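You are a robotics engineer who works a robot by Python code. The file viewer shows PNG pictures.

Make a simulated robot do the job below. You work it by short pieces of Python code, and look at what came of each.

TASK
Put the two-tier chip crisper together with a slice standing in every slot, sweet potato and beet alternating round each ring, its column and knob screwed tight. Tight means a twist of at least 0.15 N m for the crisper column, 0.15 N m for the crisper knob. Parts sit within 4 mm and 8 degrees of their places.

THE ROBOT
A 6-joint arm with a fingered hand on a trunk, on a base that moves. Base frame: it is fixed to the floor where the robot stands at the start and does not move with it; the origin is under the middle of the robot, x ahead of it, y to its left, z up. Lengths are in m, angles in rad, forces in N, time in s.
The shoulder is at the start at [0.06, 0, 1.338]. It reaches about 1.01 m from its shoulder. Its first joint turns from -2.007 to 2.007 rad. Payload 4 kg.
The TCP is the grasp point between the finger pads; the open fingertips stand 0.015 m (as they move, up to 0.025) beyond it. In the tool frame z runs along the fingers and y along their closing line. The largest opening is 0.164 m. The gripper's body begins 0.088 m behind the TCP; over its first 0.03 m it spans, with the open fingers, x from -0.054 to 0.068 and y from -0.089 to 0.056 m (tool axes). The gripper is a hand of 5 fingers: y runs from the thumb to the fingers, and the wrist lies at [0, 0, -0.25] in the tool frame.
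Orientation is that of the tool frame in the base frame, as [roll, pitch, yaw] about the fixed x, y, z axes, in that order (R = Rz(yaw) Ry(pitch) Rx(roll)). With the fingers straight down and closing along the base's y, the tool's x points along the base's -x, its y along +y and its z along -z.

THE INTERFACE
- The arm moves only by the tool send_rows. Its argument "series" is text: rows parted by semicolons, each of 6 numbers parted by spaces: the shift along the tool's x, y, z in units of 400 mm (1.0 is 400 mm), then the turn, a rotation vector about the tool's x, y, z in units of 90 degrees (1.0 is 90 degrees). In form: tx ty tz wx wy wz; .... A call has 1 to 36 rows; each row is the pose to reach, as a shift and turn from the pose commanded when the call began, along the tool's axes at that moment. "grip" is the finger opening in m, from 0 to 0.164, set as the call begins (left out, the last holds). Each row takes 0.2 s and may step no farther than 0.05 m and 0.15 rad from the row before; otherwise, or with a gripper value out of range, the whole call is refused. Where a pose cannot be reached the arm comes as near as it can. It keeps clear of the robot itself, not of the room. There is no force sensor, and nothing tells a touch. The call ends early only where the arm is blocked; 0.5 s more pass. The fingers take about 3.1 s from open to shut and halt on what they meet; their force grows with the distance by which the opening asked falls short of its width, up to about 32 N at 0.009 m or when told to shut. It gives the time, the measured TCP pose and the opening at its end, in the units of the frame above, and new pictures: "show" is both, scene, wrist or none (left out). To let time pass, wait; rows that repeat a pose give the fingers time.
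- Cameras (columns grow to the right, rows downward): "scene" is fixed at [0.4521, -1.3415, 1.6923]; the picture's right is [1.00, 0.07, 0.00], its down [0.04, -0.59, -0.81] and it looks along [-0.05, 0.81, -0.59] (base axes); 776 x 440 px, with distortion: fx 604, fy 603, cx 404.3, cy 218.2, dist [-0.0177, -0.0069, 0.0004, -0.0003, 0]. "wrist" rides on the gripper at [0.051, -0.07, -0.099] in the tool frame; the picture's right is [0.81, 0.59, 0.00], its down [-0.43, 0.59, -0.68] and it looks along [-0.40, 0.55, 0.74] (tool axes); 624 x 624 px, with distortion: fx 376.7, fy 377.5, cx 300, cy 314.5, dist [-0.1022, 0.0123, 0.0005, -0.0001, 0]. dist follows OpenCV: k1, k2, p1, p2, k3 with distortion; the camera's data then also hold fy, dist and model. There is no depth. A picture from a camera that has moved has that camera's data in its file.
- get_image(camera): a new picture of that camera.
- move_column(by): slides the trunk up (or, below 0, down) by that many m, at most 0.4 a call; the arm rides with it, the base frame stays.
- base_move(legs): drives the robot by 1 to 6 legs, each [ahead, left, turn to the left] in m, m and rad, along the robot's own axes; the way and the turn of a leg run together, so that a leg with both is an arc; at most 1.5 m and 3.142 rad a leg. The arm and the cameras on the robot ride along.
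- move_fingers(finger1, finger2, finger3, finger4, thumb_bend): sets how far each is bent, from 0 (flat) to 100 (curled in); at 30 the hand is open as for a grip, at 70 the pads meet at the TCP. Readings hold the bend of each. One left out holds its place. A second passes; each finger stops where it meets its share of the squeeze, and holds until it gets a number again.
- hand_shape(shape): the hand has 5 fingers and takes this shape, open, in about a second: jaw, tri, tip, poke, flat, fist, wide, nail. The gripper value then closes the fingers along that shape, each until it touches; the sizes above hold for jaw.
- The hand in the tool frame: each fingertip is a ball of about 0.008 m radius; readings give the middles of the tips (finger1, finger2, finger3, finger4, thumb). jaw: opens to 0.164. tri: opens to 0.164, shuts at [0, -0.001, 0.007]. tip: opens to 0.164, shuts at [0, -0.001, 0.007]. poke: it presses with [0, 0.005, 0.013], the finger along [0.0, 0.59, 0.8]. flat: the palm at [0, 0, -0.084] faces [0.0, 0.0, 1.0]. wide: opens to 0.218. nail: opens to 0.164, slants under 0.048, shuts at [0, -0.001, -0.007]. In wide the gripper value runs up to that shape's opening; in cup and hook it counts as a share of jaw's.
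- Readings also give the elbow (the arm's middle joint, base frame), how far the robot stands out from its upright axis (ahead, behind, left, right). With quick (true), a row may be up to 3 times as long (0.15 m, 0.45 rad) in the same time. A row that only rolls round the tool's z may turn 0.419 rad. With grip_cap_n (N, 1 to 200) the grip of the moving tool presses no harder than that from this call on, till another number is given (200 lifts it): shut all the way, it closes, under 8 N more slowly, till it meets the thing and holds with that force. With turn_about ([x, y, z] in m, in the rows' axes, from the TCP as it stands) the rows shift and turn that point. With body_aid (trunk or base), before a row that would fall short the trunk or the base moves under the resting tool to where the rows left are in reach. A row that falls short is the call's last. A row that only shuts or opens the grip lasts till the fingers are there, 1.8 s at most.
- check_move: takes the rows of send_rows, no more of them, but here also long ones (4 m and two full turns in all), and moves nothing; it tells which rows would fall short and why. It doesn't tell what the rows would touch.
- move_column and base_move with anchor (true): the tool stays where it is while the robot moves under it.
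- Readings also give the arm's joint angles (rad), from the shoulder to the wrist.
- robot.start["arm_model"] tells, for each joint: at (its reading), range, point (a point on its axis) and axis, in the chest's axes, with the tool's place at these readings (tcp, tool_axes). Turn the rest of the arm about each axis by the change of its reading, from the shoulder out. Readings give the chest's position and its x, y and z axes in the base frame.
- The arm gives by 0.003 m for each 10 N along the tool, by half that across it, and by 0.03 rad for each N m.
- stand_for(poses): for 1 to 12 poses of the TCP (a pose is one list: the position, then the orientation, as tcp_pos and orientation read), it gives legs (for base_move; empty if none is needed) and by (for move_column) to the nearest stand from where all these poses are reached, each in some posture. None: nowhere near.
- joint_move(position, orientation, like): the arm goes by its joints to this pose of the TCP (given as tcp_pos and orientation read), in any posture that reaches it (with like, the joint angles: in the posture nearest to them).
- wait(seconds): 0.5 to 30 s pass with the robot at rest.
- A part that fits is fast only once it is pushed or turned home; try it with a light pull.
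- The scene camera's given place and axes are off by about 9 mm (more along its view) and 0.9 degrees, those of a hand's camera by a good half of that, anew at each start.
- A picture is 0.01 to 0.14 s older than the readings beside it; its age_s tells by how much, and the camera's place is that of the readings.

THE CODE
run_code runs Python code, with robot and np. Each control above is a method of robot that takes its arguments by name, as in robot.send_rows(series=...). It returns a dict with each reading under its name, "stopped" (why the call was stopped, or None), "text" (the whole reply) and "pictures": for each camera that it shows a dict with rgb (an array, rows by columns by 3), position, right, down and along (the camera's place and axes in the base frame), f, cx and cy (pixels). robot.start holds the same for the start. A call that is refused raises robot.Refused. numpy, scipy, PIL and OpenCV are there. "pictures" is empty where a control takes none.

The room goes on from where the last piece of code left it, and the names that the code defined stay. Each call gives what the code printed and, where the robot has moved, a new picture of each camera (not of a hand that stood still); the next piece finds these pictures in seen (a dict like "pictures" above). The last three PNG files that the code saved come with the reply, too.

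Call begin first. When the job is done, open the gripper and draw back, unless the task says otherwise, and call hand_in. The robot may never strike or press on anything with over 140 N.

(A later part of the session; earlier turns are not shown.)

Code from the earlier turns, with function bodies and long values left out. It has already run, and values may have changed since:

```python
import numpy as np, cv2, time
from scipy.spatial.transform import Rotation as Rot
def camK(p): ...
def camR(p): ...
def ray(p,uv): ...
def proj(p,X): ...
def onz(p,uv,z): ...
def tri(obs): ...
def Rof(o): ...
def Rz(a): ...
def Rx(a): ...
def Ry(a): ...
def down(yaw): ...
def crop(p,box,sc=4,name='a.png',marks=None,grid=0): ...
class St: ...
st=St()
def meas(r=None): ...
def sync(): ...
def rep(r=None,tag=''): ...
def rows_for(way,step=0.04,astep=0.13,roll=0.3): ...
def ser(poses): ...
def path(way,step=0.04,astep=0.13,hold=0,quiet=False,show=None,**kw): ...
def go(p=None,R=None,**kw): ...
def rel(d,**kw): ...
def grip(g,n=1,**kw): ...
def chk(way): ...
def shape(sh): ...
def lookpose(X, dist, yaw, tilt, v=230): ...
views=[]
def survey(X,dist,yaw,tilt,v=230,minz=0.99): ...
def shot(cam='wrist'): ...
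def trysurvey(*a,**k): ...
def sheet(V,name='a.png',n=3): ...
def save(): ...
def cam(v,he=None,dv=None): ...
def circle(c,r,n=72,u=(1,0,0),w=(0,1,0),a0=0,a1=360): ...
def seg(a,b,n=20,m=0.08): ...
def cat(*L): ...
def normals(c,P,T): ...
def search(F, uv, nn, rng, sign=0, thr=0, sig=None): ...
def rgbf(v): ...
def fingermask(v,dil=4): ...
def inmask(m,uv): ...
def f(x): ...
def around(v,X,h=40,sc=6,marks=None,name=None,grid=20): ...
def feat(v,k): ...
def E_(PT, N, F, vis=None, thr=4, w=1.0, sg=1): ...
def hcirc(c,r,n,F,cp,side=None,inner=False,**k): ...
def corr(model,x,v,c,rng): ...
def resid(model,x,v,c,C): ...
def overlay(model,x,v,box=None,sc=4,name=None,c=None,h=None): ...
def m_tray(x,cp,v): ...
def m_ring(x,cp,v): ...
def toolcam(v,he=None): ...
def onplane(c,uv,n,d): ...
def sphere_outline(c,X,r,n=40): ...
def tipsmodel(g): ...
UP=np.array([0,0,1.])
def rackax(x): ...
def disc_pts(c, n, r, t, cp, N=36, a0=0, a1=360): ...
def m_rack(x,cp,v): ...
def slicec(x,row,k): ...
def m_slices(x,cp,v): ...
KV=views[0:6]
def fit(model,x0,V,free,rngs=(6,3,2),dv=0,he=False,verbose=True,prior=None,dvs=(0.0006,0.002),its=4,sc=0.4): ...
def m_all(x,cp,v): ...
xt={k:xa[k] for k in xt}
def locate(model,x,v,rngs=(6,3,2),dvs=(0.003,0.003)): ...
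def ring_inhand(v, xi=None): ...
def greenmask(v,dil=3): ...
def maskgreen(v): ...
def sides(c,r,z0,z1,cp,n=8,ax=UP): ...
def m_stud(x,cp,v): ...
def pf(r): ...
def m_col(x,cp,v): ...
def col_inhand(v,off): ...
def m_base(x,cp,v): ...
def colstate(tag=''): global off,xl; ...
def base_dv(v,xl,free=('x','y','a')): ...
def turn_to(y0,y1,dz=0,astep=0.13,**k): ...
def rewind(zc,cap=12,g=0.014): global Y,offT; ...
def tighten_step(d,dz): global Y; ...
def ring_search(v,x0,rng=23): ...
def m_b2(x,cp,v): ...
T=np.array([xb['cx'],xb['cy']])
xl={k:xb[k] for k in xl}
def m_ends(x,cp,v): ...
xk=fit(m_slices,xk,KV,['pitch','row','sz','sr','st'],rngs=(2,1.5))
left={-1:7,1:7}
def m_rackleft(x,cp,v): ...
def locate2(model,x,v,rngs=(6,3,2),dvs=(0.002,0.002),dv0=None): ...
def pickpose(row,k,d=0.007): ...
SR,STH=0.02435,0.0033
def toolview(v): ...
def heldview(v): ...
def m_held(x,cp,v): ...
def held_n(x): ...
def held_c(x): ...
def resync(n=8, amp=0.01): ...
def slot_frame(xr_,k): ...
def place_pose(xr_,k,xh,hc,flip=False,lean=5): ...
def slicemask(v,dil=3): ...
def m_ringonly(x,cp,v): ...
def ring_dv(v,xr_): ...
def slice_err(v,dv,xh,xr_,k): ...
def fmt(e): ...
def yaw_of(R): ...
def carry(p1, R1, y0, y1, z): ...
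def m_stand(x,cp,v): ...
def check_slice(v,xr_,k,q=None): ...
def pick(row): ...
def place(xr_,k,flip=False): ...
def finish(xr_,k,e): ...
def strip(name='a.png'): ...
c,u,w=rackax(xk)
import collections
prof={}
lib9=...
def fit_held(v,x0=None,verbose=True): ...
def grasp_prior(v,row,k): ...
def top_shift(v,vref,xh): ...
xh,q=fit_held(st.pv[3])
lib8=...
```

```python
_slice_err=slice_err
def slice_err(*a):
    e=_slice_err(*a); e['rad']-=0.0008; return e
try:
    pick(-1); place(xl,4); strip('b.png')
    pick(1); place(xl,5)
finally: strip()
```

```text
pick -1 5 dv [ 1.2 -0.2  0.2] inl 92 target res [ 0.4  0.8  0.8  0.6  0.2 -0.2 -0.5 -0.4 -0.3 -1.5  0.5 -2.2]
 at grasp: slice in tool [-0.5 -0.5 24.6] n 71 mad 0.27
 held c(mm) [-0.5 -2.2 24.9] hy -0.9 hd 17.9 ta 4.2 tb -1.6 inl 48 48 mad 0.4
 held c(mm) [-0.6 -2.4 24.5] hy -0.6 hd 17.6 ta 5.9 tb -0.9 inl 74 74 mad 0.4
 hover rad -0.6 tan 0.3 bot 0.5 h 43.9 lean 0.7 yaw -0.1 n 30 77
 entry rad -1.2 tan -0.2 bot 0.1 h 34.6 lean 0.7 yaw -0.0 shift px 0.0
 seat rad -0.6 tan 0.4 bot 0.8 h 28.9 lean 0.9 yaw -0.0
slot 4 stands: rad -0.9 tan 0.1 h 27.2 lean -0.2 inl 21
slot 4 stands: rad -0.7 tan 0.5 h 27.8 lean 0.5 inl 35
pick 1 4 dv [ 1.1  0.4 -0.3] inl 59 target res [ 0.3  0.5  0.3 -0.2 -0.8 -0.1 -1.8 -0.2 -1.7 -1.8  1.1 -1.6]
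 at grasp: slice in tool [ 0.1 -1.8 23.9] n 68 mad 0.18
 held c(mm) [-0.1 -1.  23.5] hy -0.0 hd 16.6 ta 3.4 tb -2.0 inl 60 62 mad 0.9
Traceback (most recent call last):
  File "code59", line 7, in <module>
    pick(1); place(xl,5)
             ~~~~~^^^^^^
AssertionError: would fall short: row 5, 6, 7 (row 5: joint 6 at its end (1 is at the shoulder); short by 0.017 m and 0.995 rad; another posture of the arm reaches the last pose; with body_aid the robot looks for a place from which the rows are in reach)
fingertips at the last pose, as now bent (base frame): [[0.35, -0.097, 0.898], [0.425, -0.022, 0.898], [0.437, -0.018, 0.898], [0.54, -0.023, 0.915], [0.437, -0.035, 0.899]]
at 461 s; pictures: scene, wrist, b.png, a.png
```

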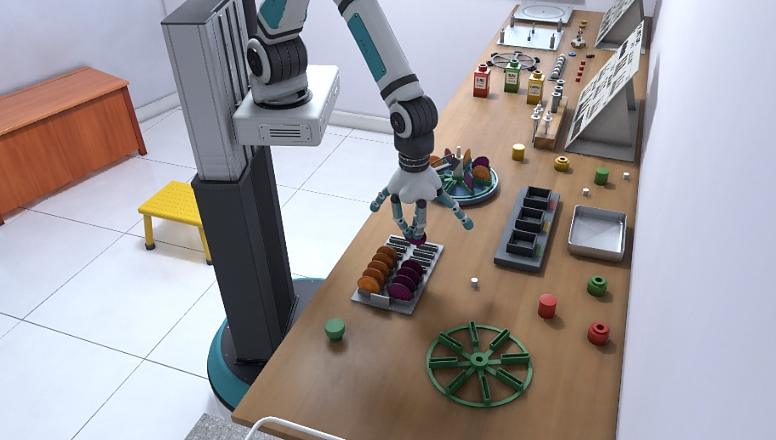

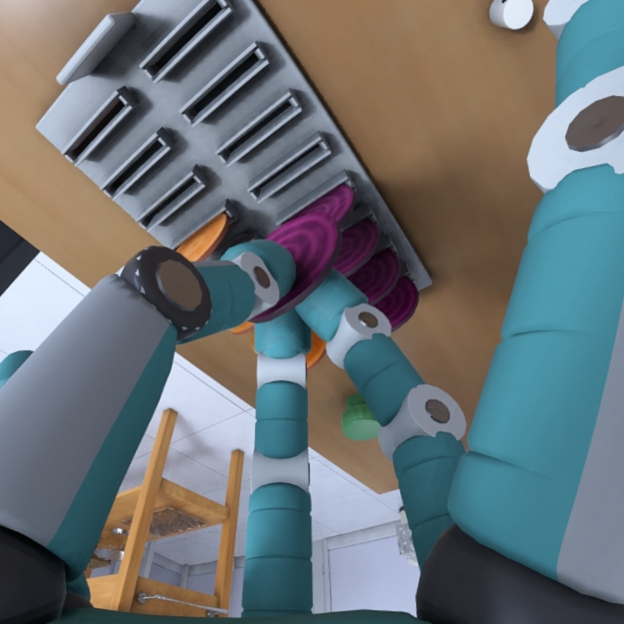

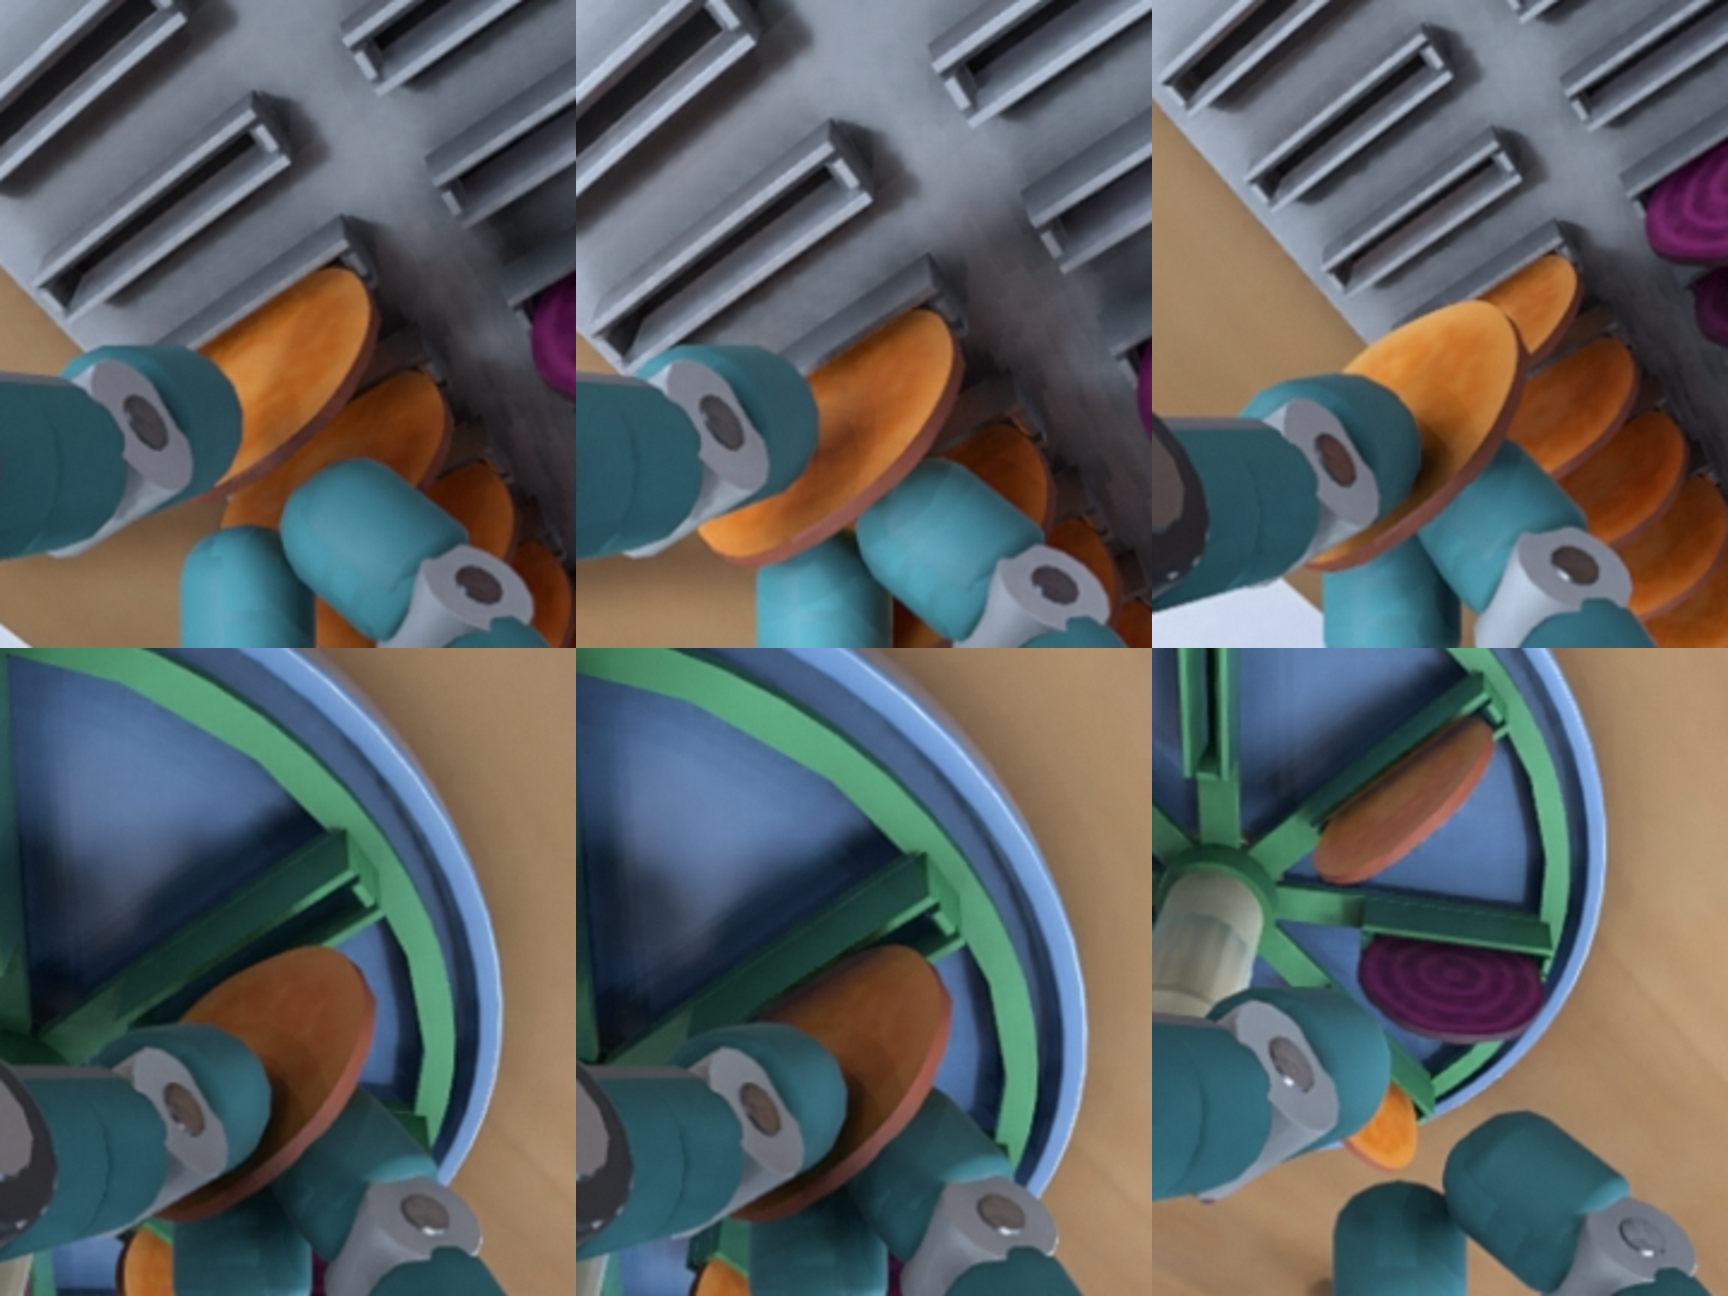

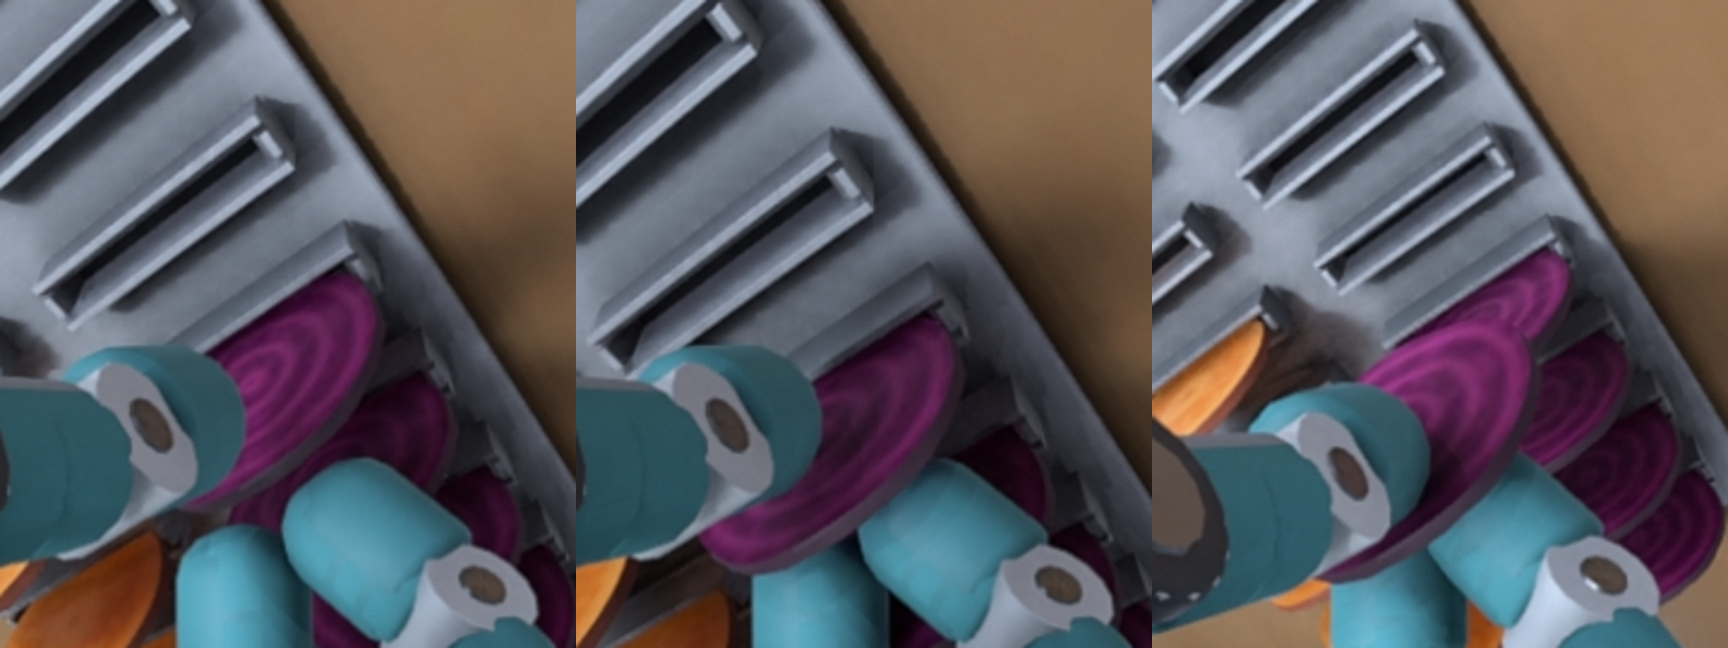

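```python
def chk(way):
    out=[]; prev=np.zeros(3)
    for p,R in way:
        t=st.R.T@(np.array(p,float)-st.p)/0.4; w=Rot.from_matrix(st.R.T@R).as_rotvec(); a=np.linalg.norm(w)
        if a>1e-6:
            w2=w/a*(a-2*np.pi)
            if np.linalg.norm(w2-prev)<np.linalg.norm(w-prev): w=w2
        prev=w; out.append(' '.join('%.6f'%x for x in np.r_[t,w/(np.pi/2)]))
    return robot.check_move(series='; '.join(out))['text']
try:
    place(xl,5)
finally: strip()
```

```text
held c(mm) [-0.3 -0.8 24.1] hy -0.9 hd 17.1 ta -0.2 tb -0.2 inl 71 71 mad 0.9
 hover rad -1.1 tan 0.3 bot 0.4 h 44.6 lean 0.4 yaw 0.3 n 26 69
 entry rad -0.9 tan 0.3 bot 0.5 h 34.3 lean 0.4 yaw 0.4 shift px 0.2
 seat rad 0.2 tan -0.0 bot 0.2 h 28.0 lean 0.5 yaw 0.4
slot 5 stands: rad -0.7 tan 0.3 h 27.8 lean -0.3 inl 14
slot 5 stands: rad -0.5 tan 0.7 h 28.4 lean 0.0 inl 33
at 477 s; pictures: scene, wrist, a.png
```

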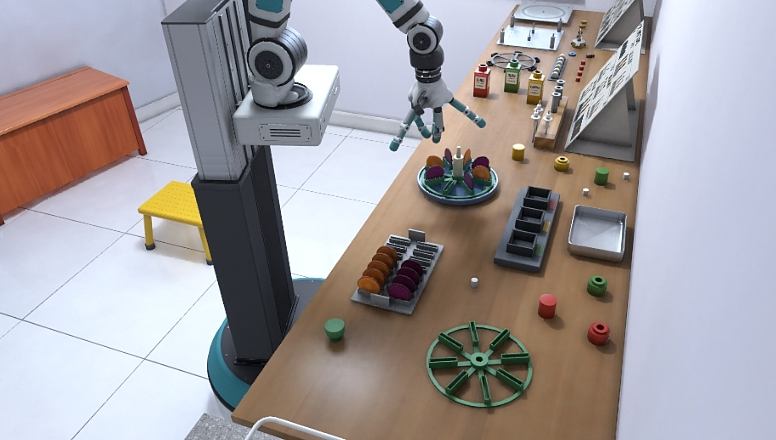

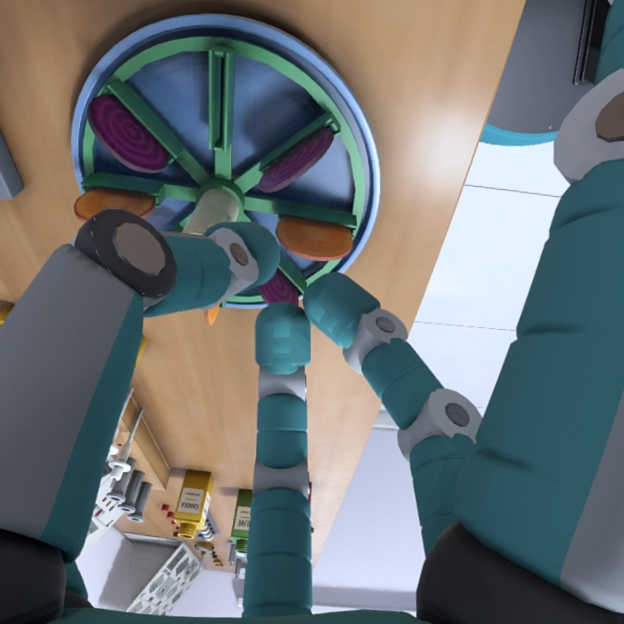

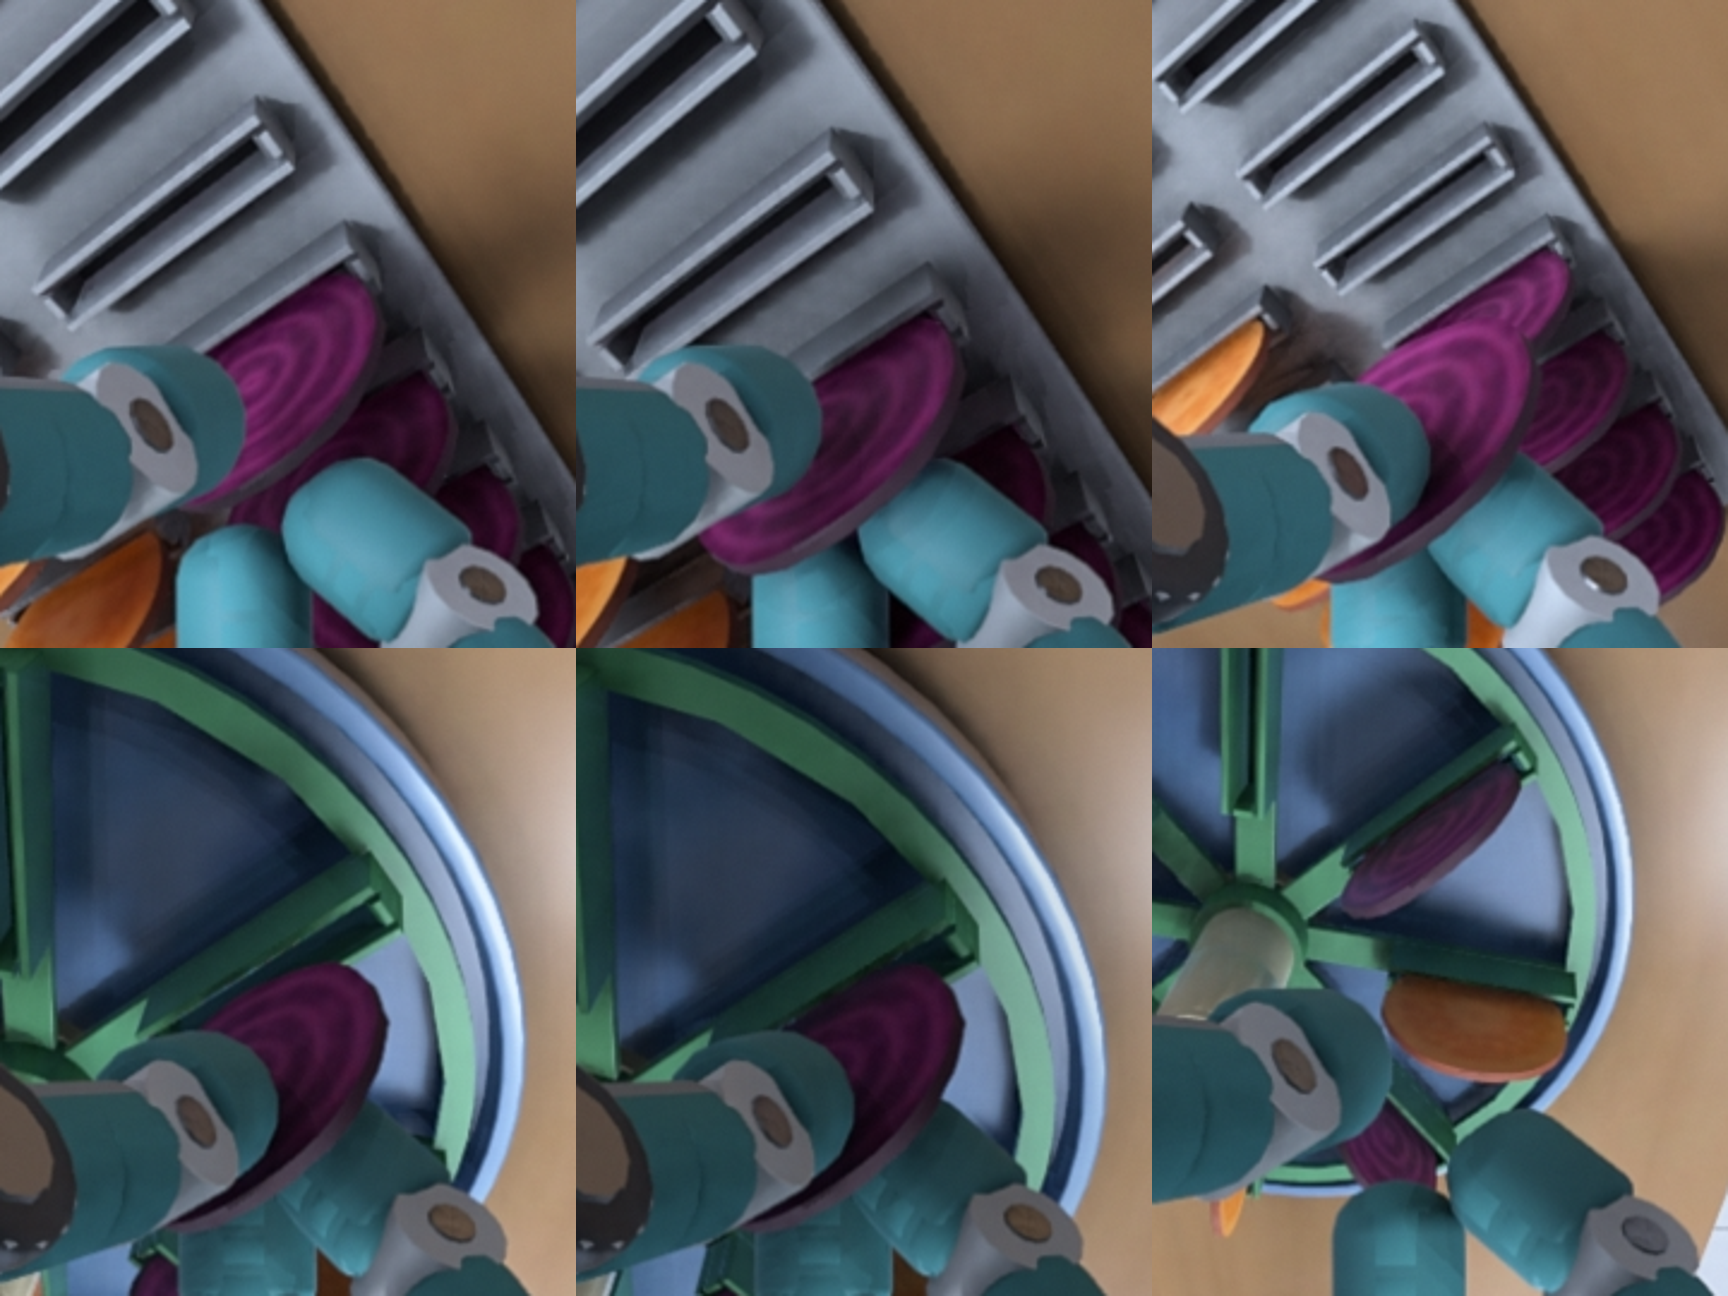

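```python
def m_ringonly(x,cp,v):
    L=[e for i,e in enumerate(m_ring(x,cp,v)) if i!=2]
    for e in L: e['thr']*=0.6
    if x['z']<0.87: L+=m_tray(xt,cp,v)[:1]
    return L
q,dv,n,m=ring_dv(st.pv[3],xl); print(dv*1000,n,m)
try:
    pick(-1); place(xl,6)
finally: strip()
```

```text
[ 0.4298  0.1289 -0.1592  2.9665  1.2471 -0.7024] 59 0.08167292552146935
pick -1 4 dv [ 1.5 -1.6  0.1] inl 98 target res [ 1.6  2.6  0.   0.  -0.2 -1.   0.6  0.5  1.4]
 at grasp: slice in tool [ 0.   0.4 24.8] n 72 mad 0.32
 held c(mm) [ 0.3 -0.5 24.6] hy -0.2 hd 17.6 ta 1.0 tb -0.9 inl 44 46 mad 0.9
Traceback (most recent call last):
  File "code61", line 9, in <module>
    pick(-1); place(xl,6)
              ~~~~~^^^^^^
AssertionError: would fall short: row 7, 8 (row 7: joint 6 at its end (1 is at the shoulder); short by 0.019 m and 0.017 rad; the last pose is in reach with the trunk moved by 0.1 m; with body_aid the robot looks for a place from which the rows are in reach)
fingertips at the last pose, as now bent (base frame): [[0.462, -0.181, 0.907], [0.462, -0.066, 0.9], [0.467, -0.056, 0.9], [0.546, 0.021, 0.925], [0.479, -0.067, 0.901]]
at 492 s; pictures: scene, wrist, a.png
```

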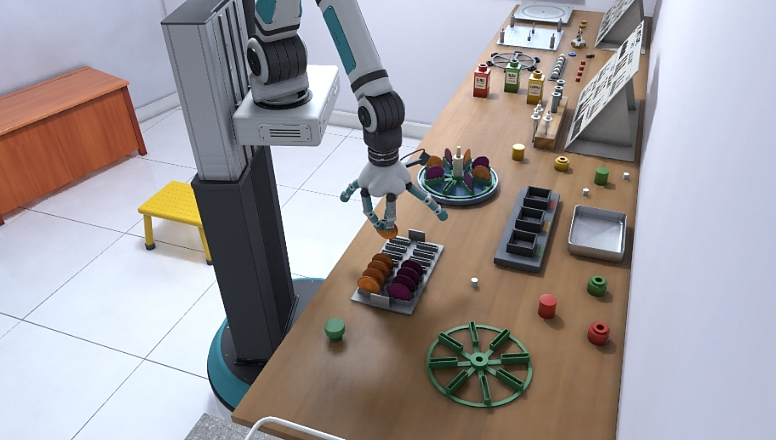

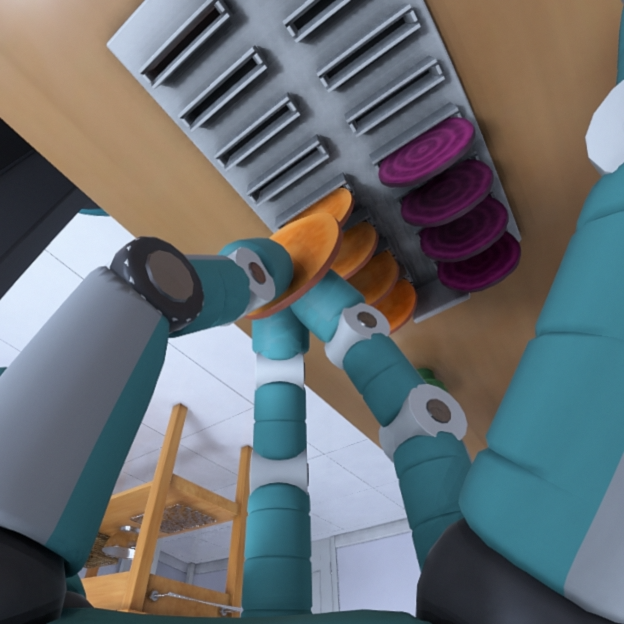

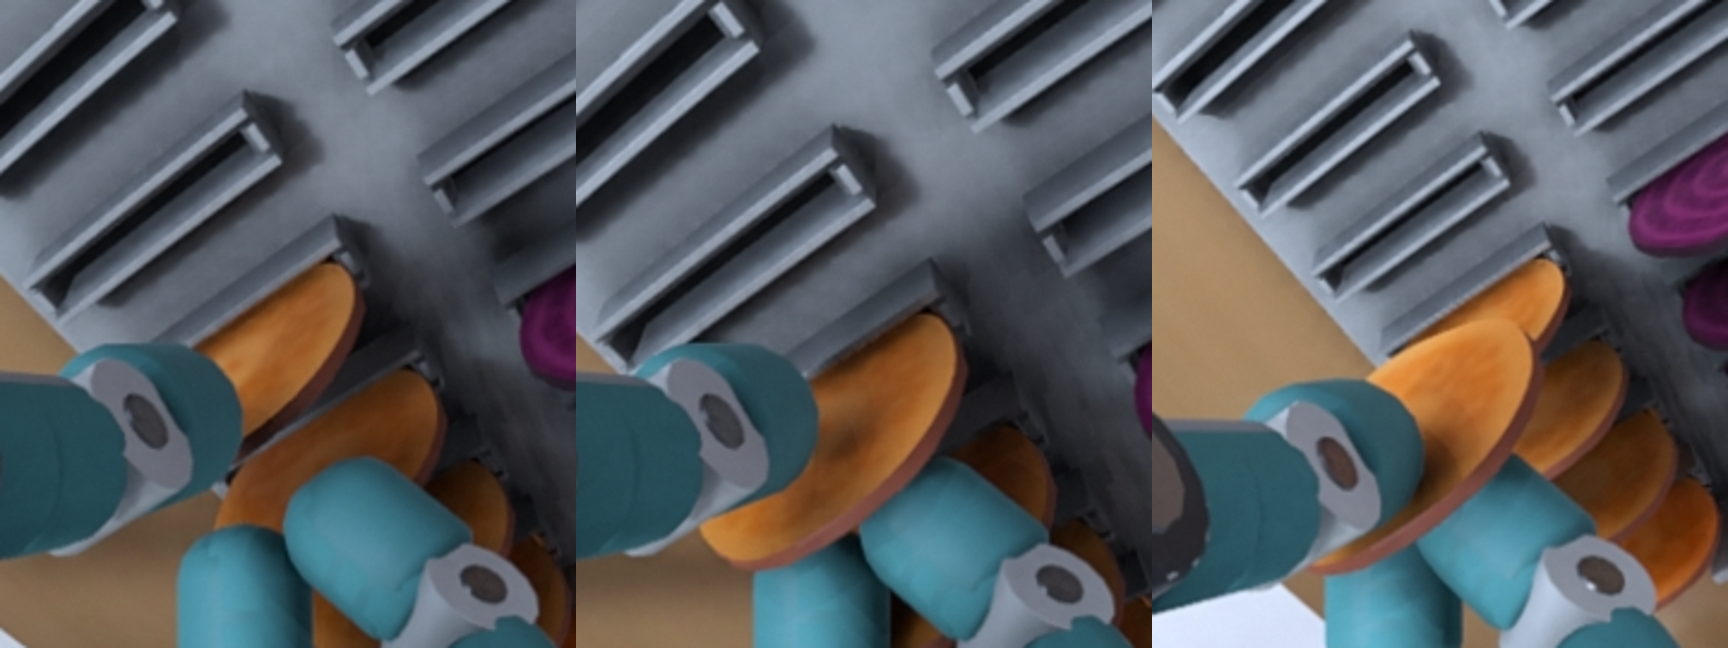

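```python
try:
    place(xl,-2,flip=True)
finally: strip()
```

```text
held c(mm) [ 0.1 -0.6 24.3] hy 0.1 hd 17.4 ta 2.4 tb -0.1 inl 76 76 mad 0.4
 hover rad -1.6 tan 1.4 bot 1.3 h 44.7 lean -0.2 yaw 0.2 n 68 76
 entry rad 0.1 tan 0.2 bot 0.2 h 34.7 lean -0.1 yaw 0.2 shift px 0.0
 seat rad -1.0 tan 0.0 bot -0.0 h 27.4 lean -0.2 yaw 0.1
slot -2 stands: rad -1.3 tan -0.1 h 27.5 lean -0.3 inl 14
slot -2 stands: rad -1.3 tan -0.5 h 28.9 lean 0.5 inl 34
at 503 s; pictures: scene, wrist, a.png
```

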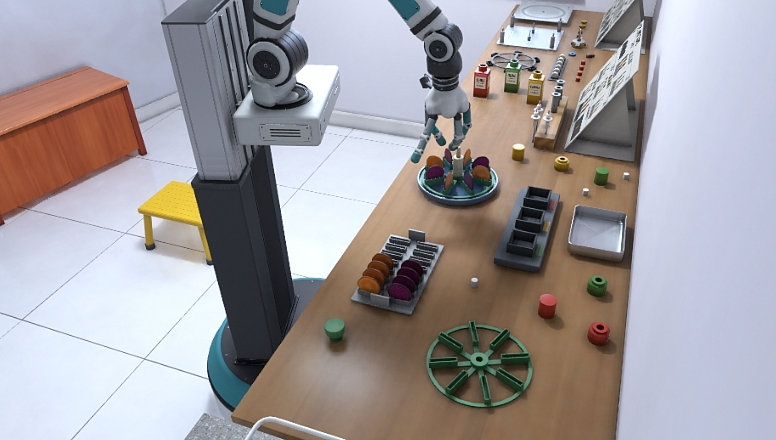

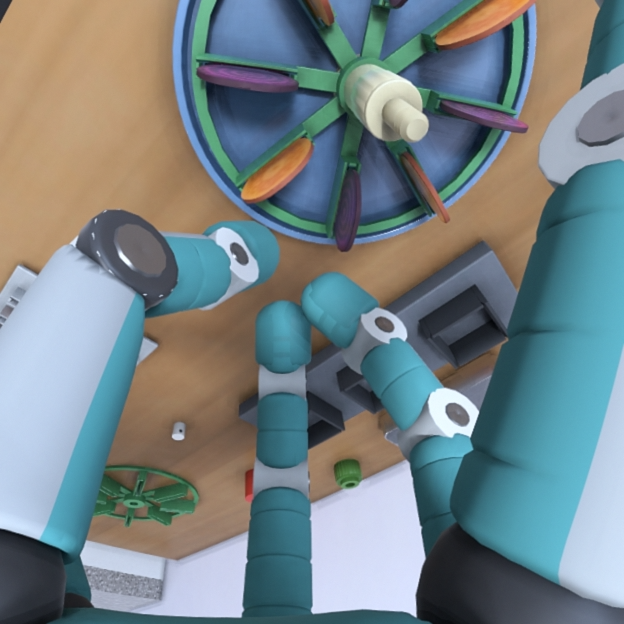

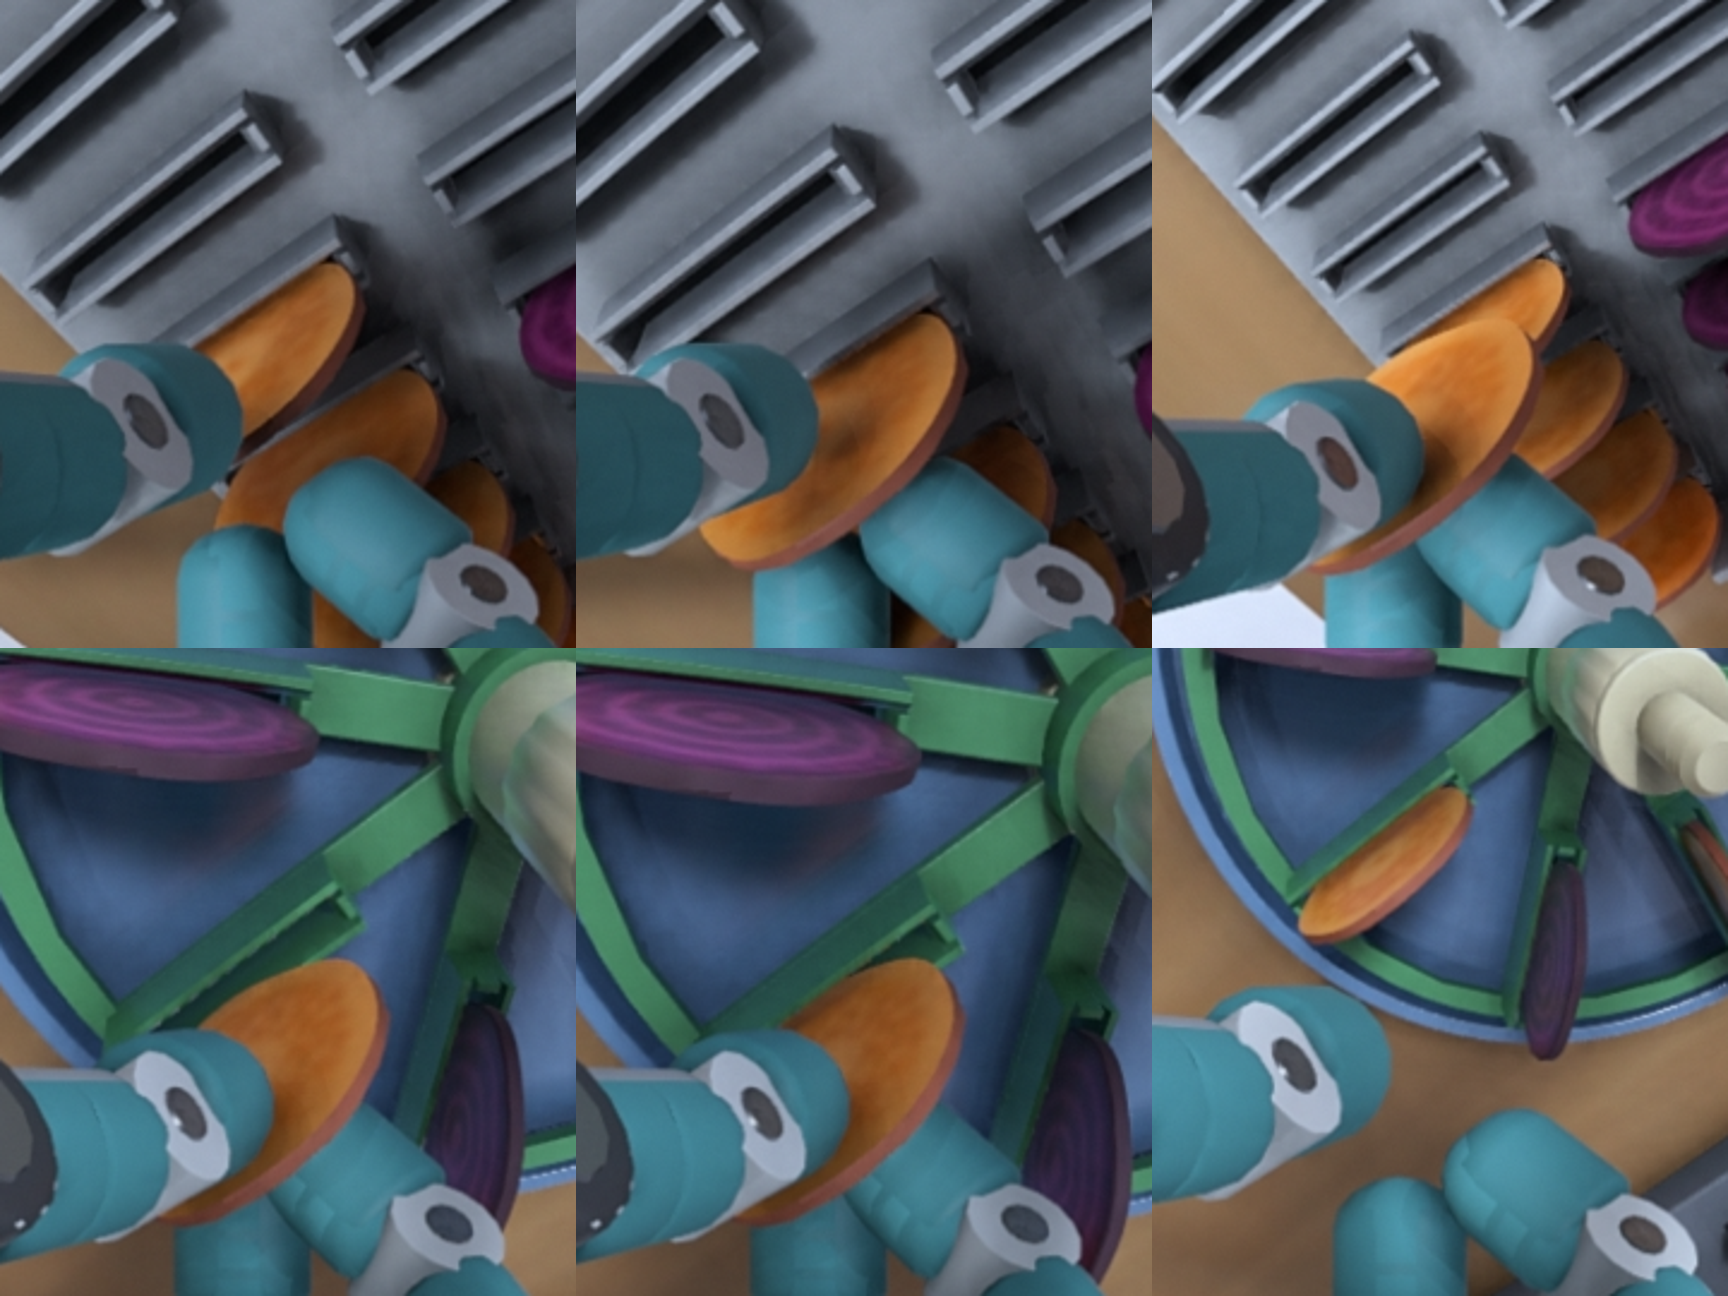

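```python
def inspect(xr_,yaws=(-110,-200,-20,60),dist=0.3):
    V=[]
    for yaw in yaws:
        p,R,_=lookpose(np.r_[T,xr_['z']+0.02],dist,yaw,0,v=200)
        path(carry(p,R,st.yaw,yaw,p[2]),hold=1,quiet=True,grip=0.12); st.yaw=yaw; V.append(shot())
    return V
def measure_all(V,xr_):
    Q=[]
    for v in V:
        q,dv,n,m=ring_dv(v,xr_); q=dict(q); q['_F']=dict(q['_F']); q['_F']['mask']=fingermask(v); Q.append(q); print(np.round(dv[:3]*1000,1),n)
    out={}
    for k in range(-1,7):
        x=dict(ring=xr_,k=k,rad=0.,tan=0.,h=0.028,lean=0.)
        x=fit(m_stand,x,Q,['rad','tan','h','lean'],rngs=(4,3,2),verbose=False); r=np.concatenate(st.fit['rs'])
        c,th,u=slot_frame(xr_,k); cols=[]
        for q in Q:
            cc=cam(q); uv=proj(cc,c+UP*0.04)[0]; d=cc['position']-c
            if abs(np.cross(UP,u)@d)/np.linalg.norm(d)>0.25 and 0<uv[0]<623 and 0<uv[1]<623 and not inmask(q['_F']['mask'],uv[None])[0]: cols.append(q['rgb'][int(uv[1]),int(uv[0])])
        col=np.median(cols,0); print(k,'beet' if col[2]>col[1] else 'sweet potato',fmt({k_:x[k_] for k_ in('rad','tan','h','lean')}),int((abs(r)<1).sum())); out[k]=x
    return out,Q
IV=inspect(xl); res,Q=measure_all(IV,xl)
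sheet([crop(v,(120,0,480,360),2.5,None) for v in IV],'a.png',2)
def pose6(p,R): return list(map(float,p))+list(map(float,Rot.from_matrix(R).as_euler('xyz')))
print(robot.stand_for(poses=[pose6((0.535,-0.605,0.857),down(-130)),pose6((0.535,-0.605,1.03),down(-130)),pose6((0.495,0,0.94),down(-90)),pose6((0.495,0,1.03),down(-90))])['text'])
```

```text
[-1.2 -0.2  0.5] 131
[-0.4 -0.3  0.3] 128
[ 0.1  0.2 -0.3] 141
[-0.8  1.1  0.5] 133
-1 beet rad 0.8 tan -0.3 h 26.0 lean -2.1 76
0 sweet potato rad -2.3 tan -0.2 h 27.2 lean -0.5 125
1 beet rad -1.7 tan -0.1 h 26.8 lean -2.0 104
2 sweet potato rad -2.0 tan 0.5 h 26.4 lean 1.1 89
3 beet rad -1.1 tan -0.9 h 27.5 lean -0.8 112
4 sweet potato rad -0.9 tan 0.4 h 27.0 lean 0.2 126
5 beet rad -0.4 tan 0.9 h 27.2 lean 1.1 103
6 sweet potato rad -0.9 tan -0.3 h 27.6 lean -0.0 124
legs: [[0.075, -0.15, 0.0]]
by: 0.0
at 518 s; pictures: scene, wrist, a.png
```

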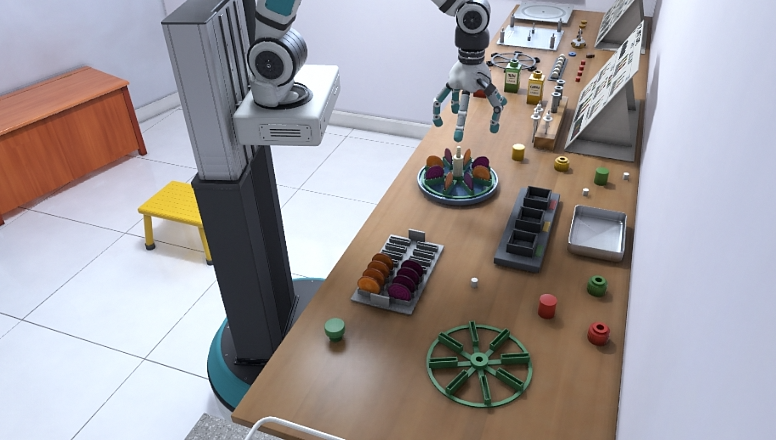

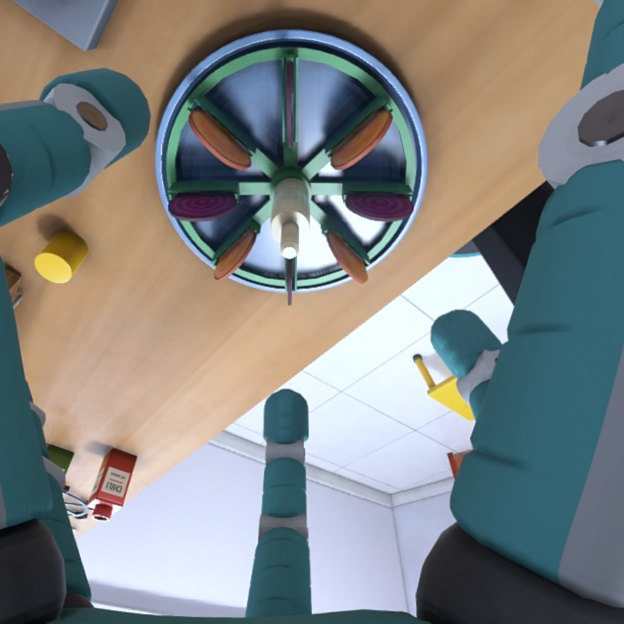

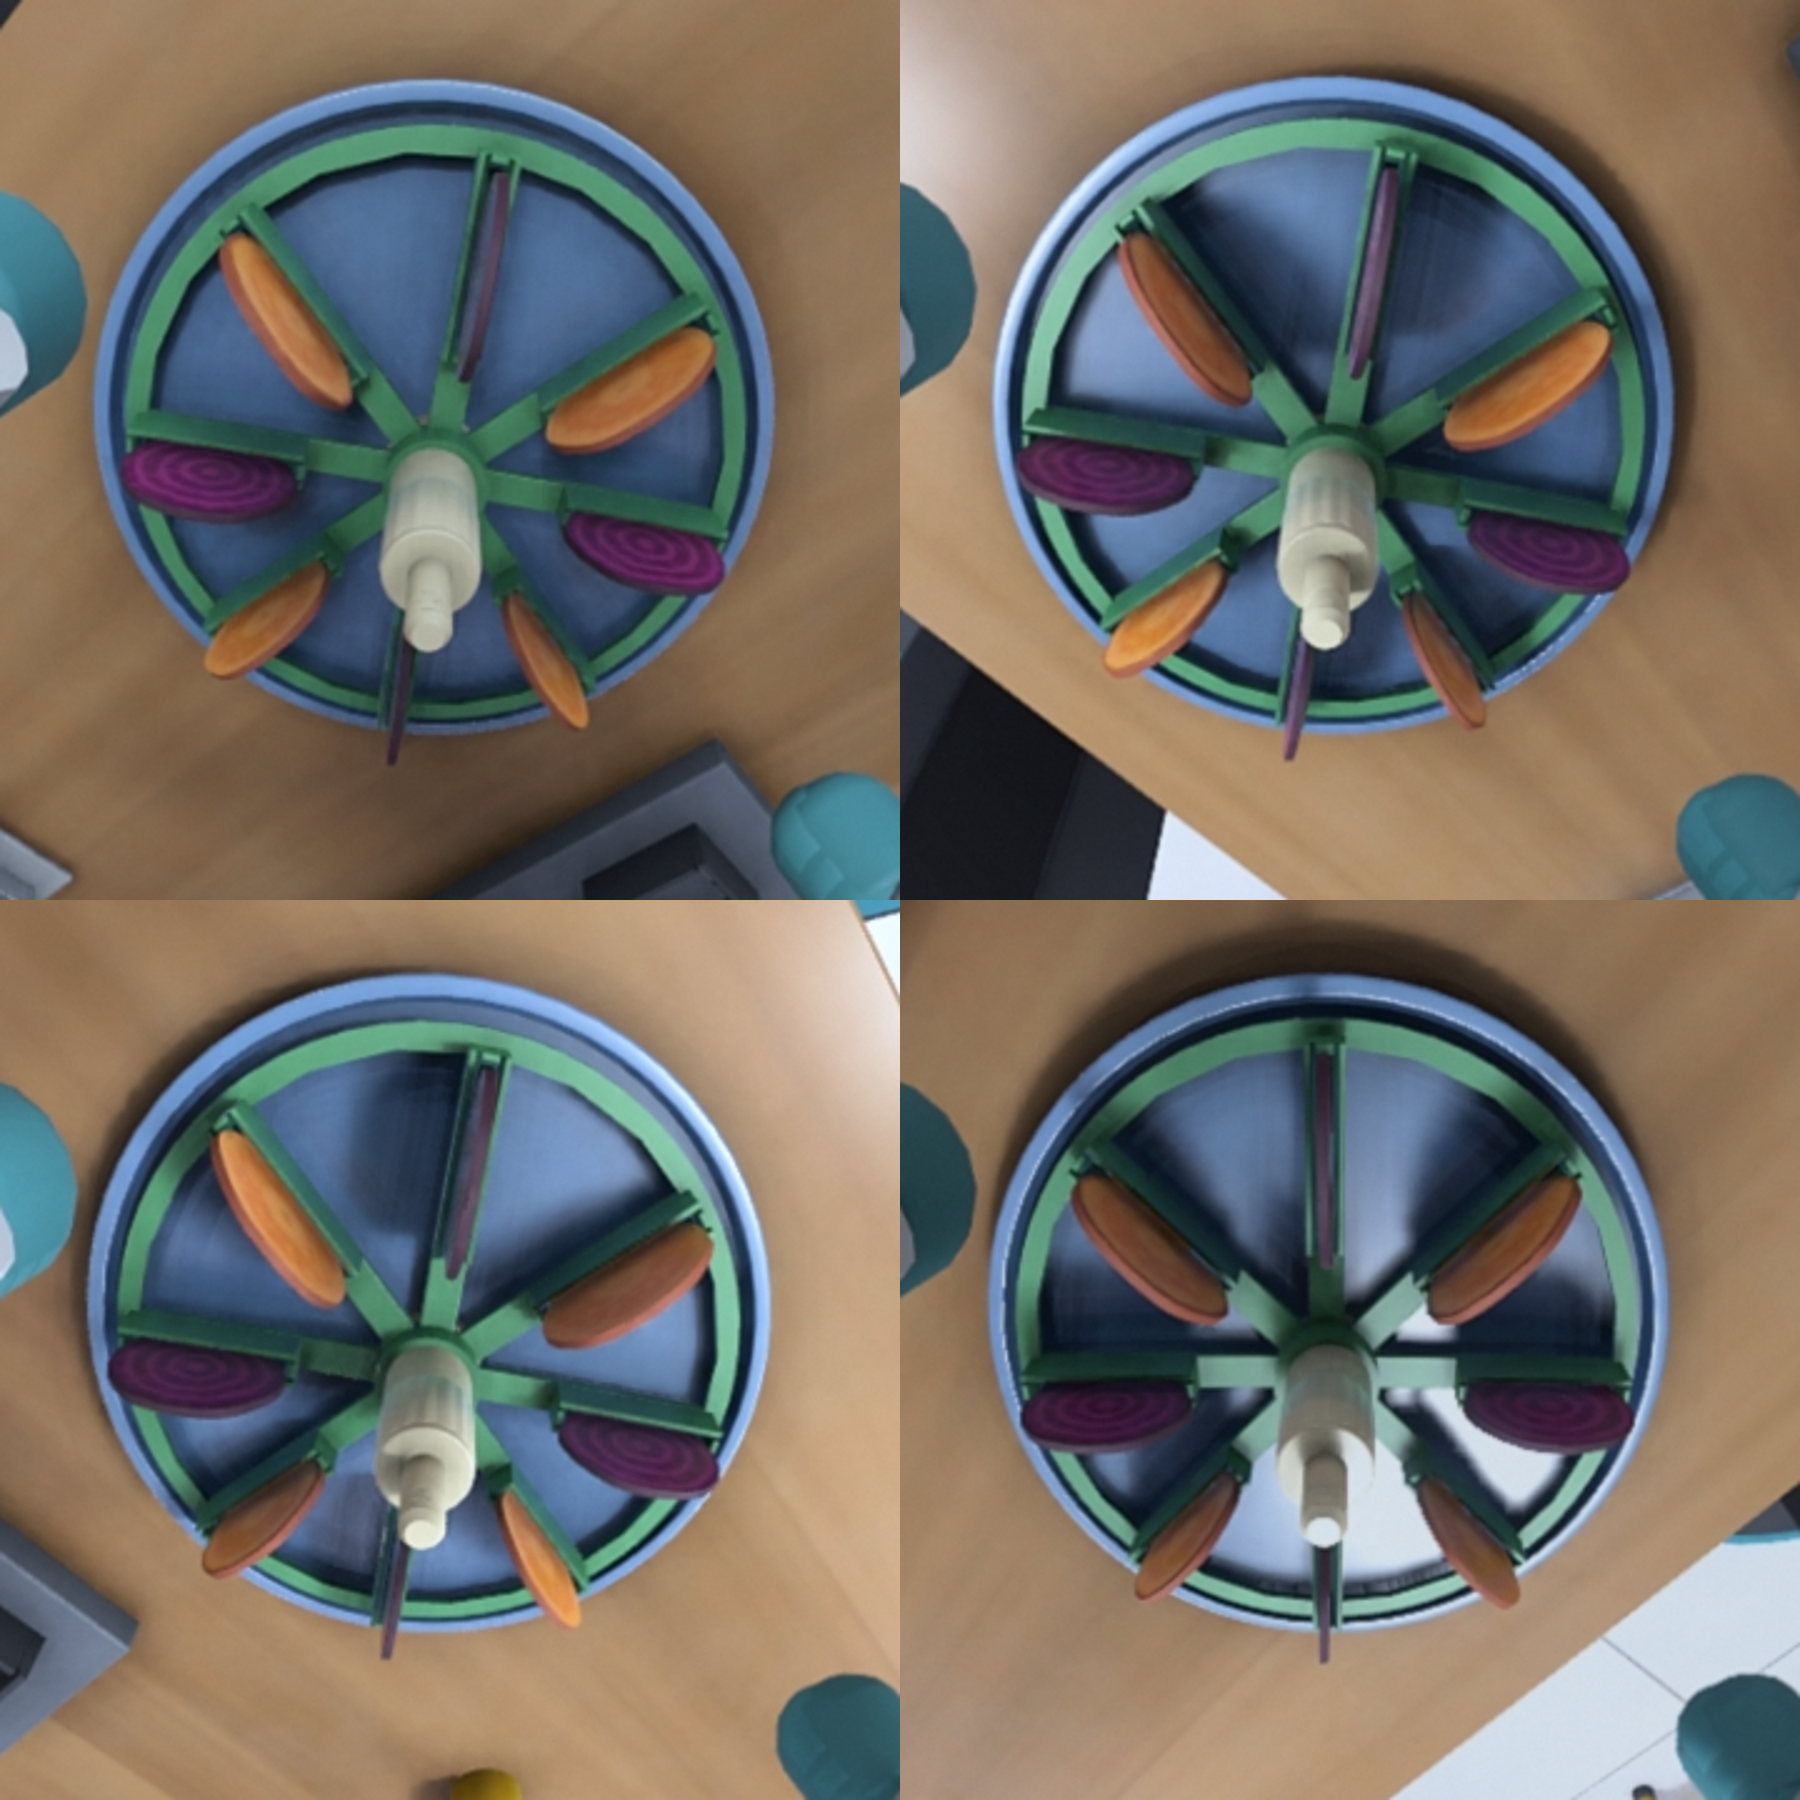

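```python
p=np.array([0.47,-0.12,1.08]); path(carry(p,down(-110),st.yaw,-110,1.08)); st.yaw=-110
r=robot.base_move(legs=[[-0.082,-0.237,0.0]],anchor=True); st.last=r; print(r['text']); rep()
```

```text
t 523.3 p [ 0.4697 -0.1205  1.08  ] dp(mm) [-0.3 -0.5  0. ] dr(deg) [-0.25 -0.01 -0.21] gap 0.1181 stop None
time_s: 529.0
tcp_pos: [0.4724, -0.1188, 1.08]
orientation: [3.14, 0.006, 1.223]
finger_gap: 0.1181
shape: tri
bend: [0.0, 41.0, 41.0, 0.0, 42.0]
fingertips: [[0.1131, -0.0363, -0.0106], [0.0381, 0.0546, 0.0074], [-0.0396, 0.0533, 0.0069], [-0.1106, -0.0359, -0.0085], [0.0002, -0.0677, 0.007]]
joint angles: [-0.234, 0.302, 0.0, 1.831, -0.005, 1.009, 0.586]
elbow: [0.1157, -0.2034, 1.5137]
trunk travel left (down, up): [-0.716, 0.274]
robot x, y, heading: [-0.0831, -0.2385, 0.0]
stands out: [0.641, 0.341, 0.321, 0.321]
chest position: [-0.0791, -0.2358, 1.1876]
chest axes: [[1.0, 0.0016, -0.0014], [-0.0016, 1.0, -0.0013], [0.0014, 0.0013, 1.0]]
 t 529.0 p [ 0.4724 -0.1188  1.08  ] dp(mm) [2.4 1.2 0. ] dr(deg) [-0.35  0.03  0.07] gap 0.1181 stop None
at 529 s; pictures: scene, wrist
```

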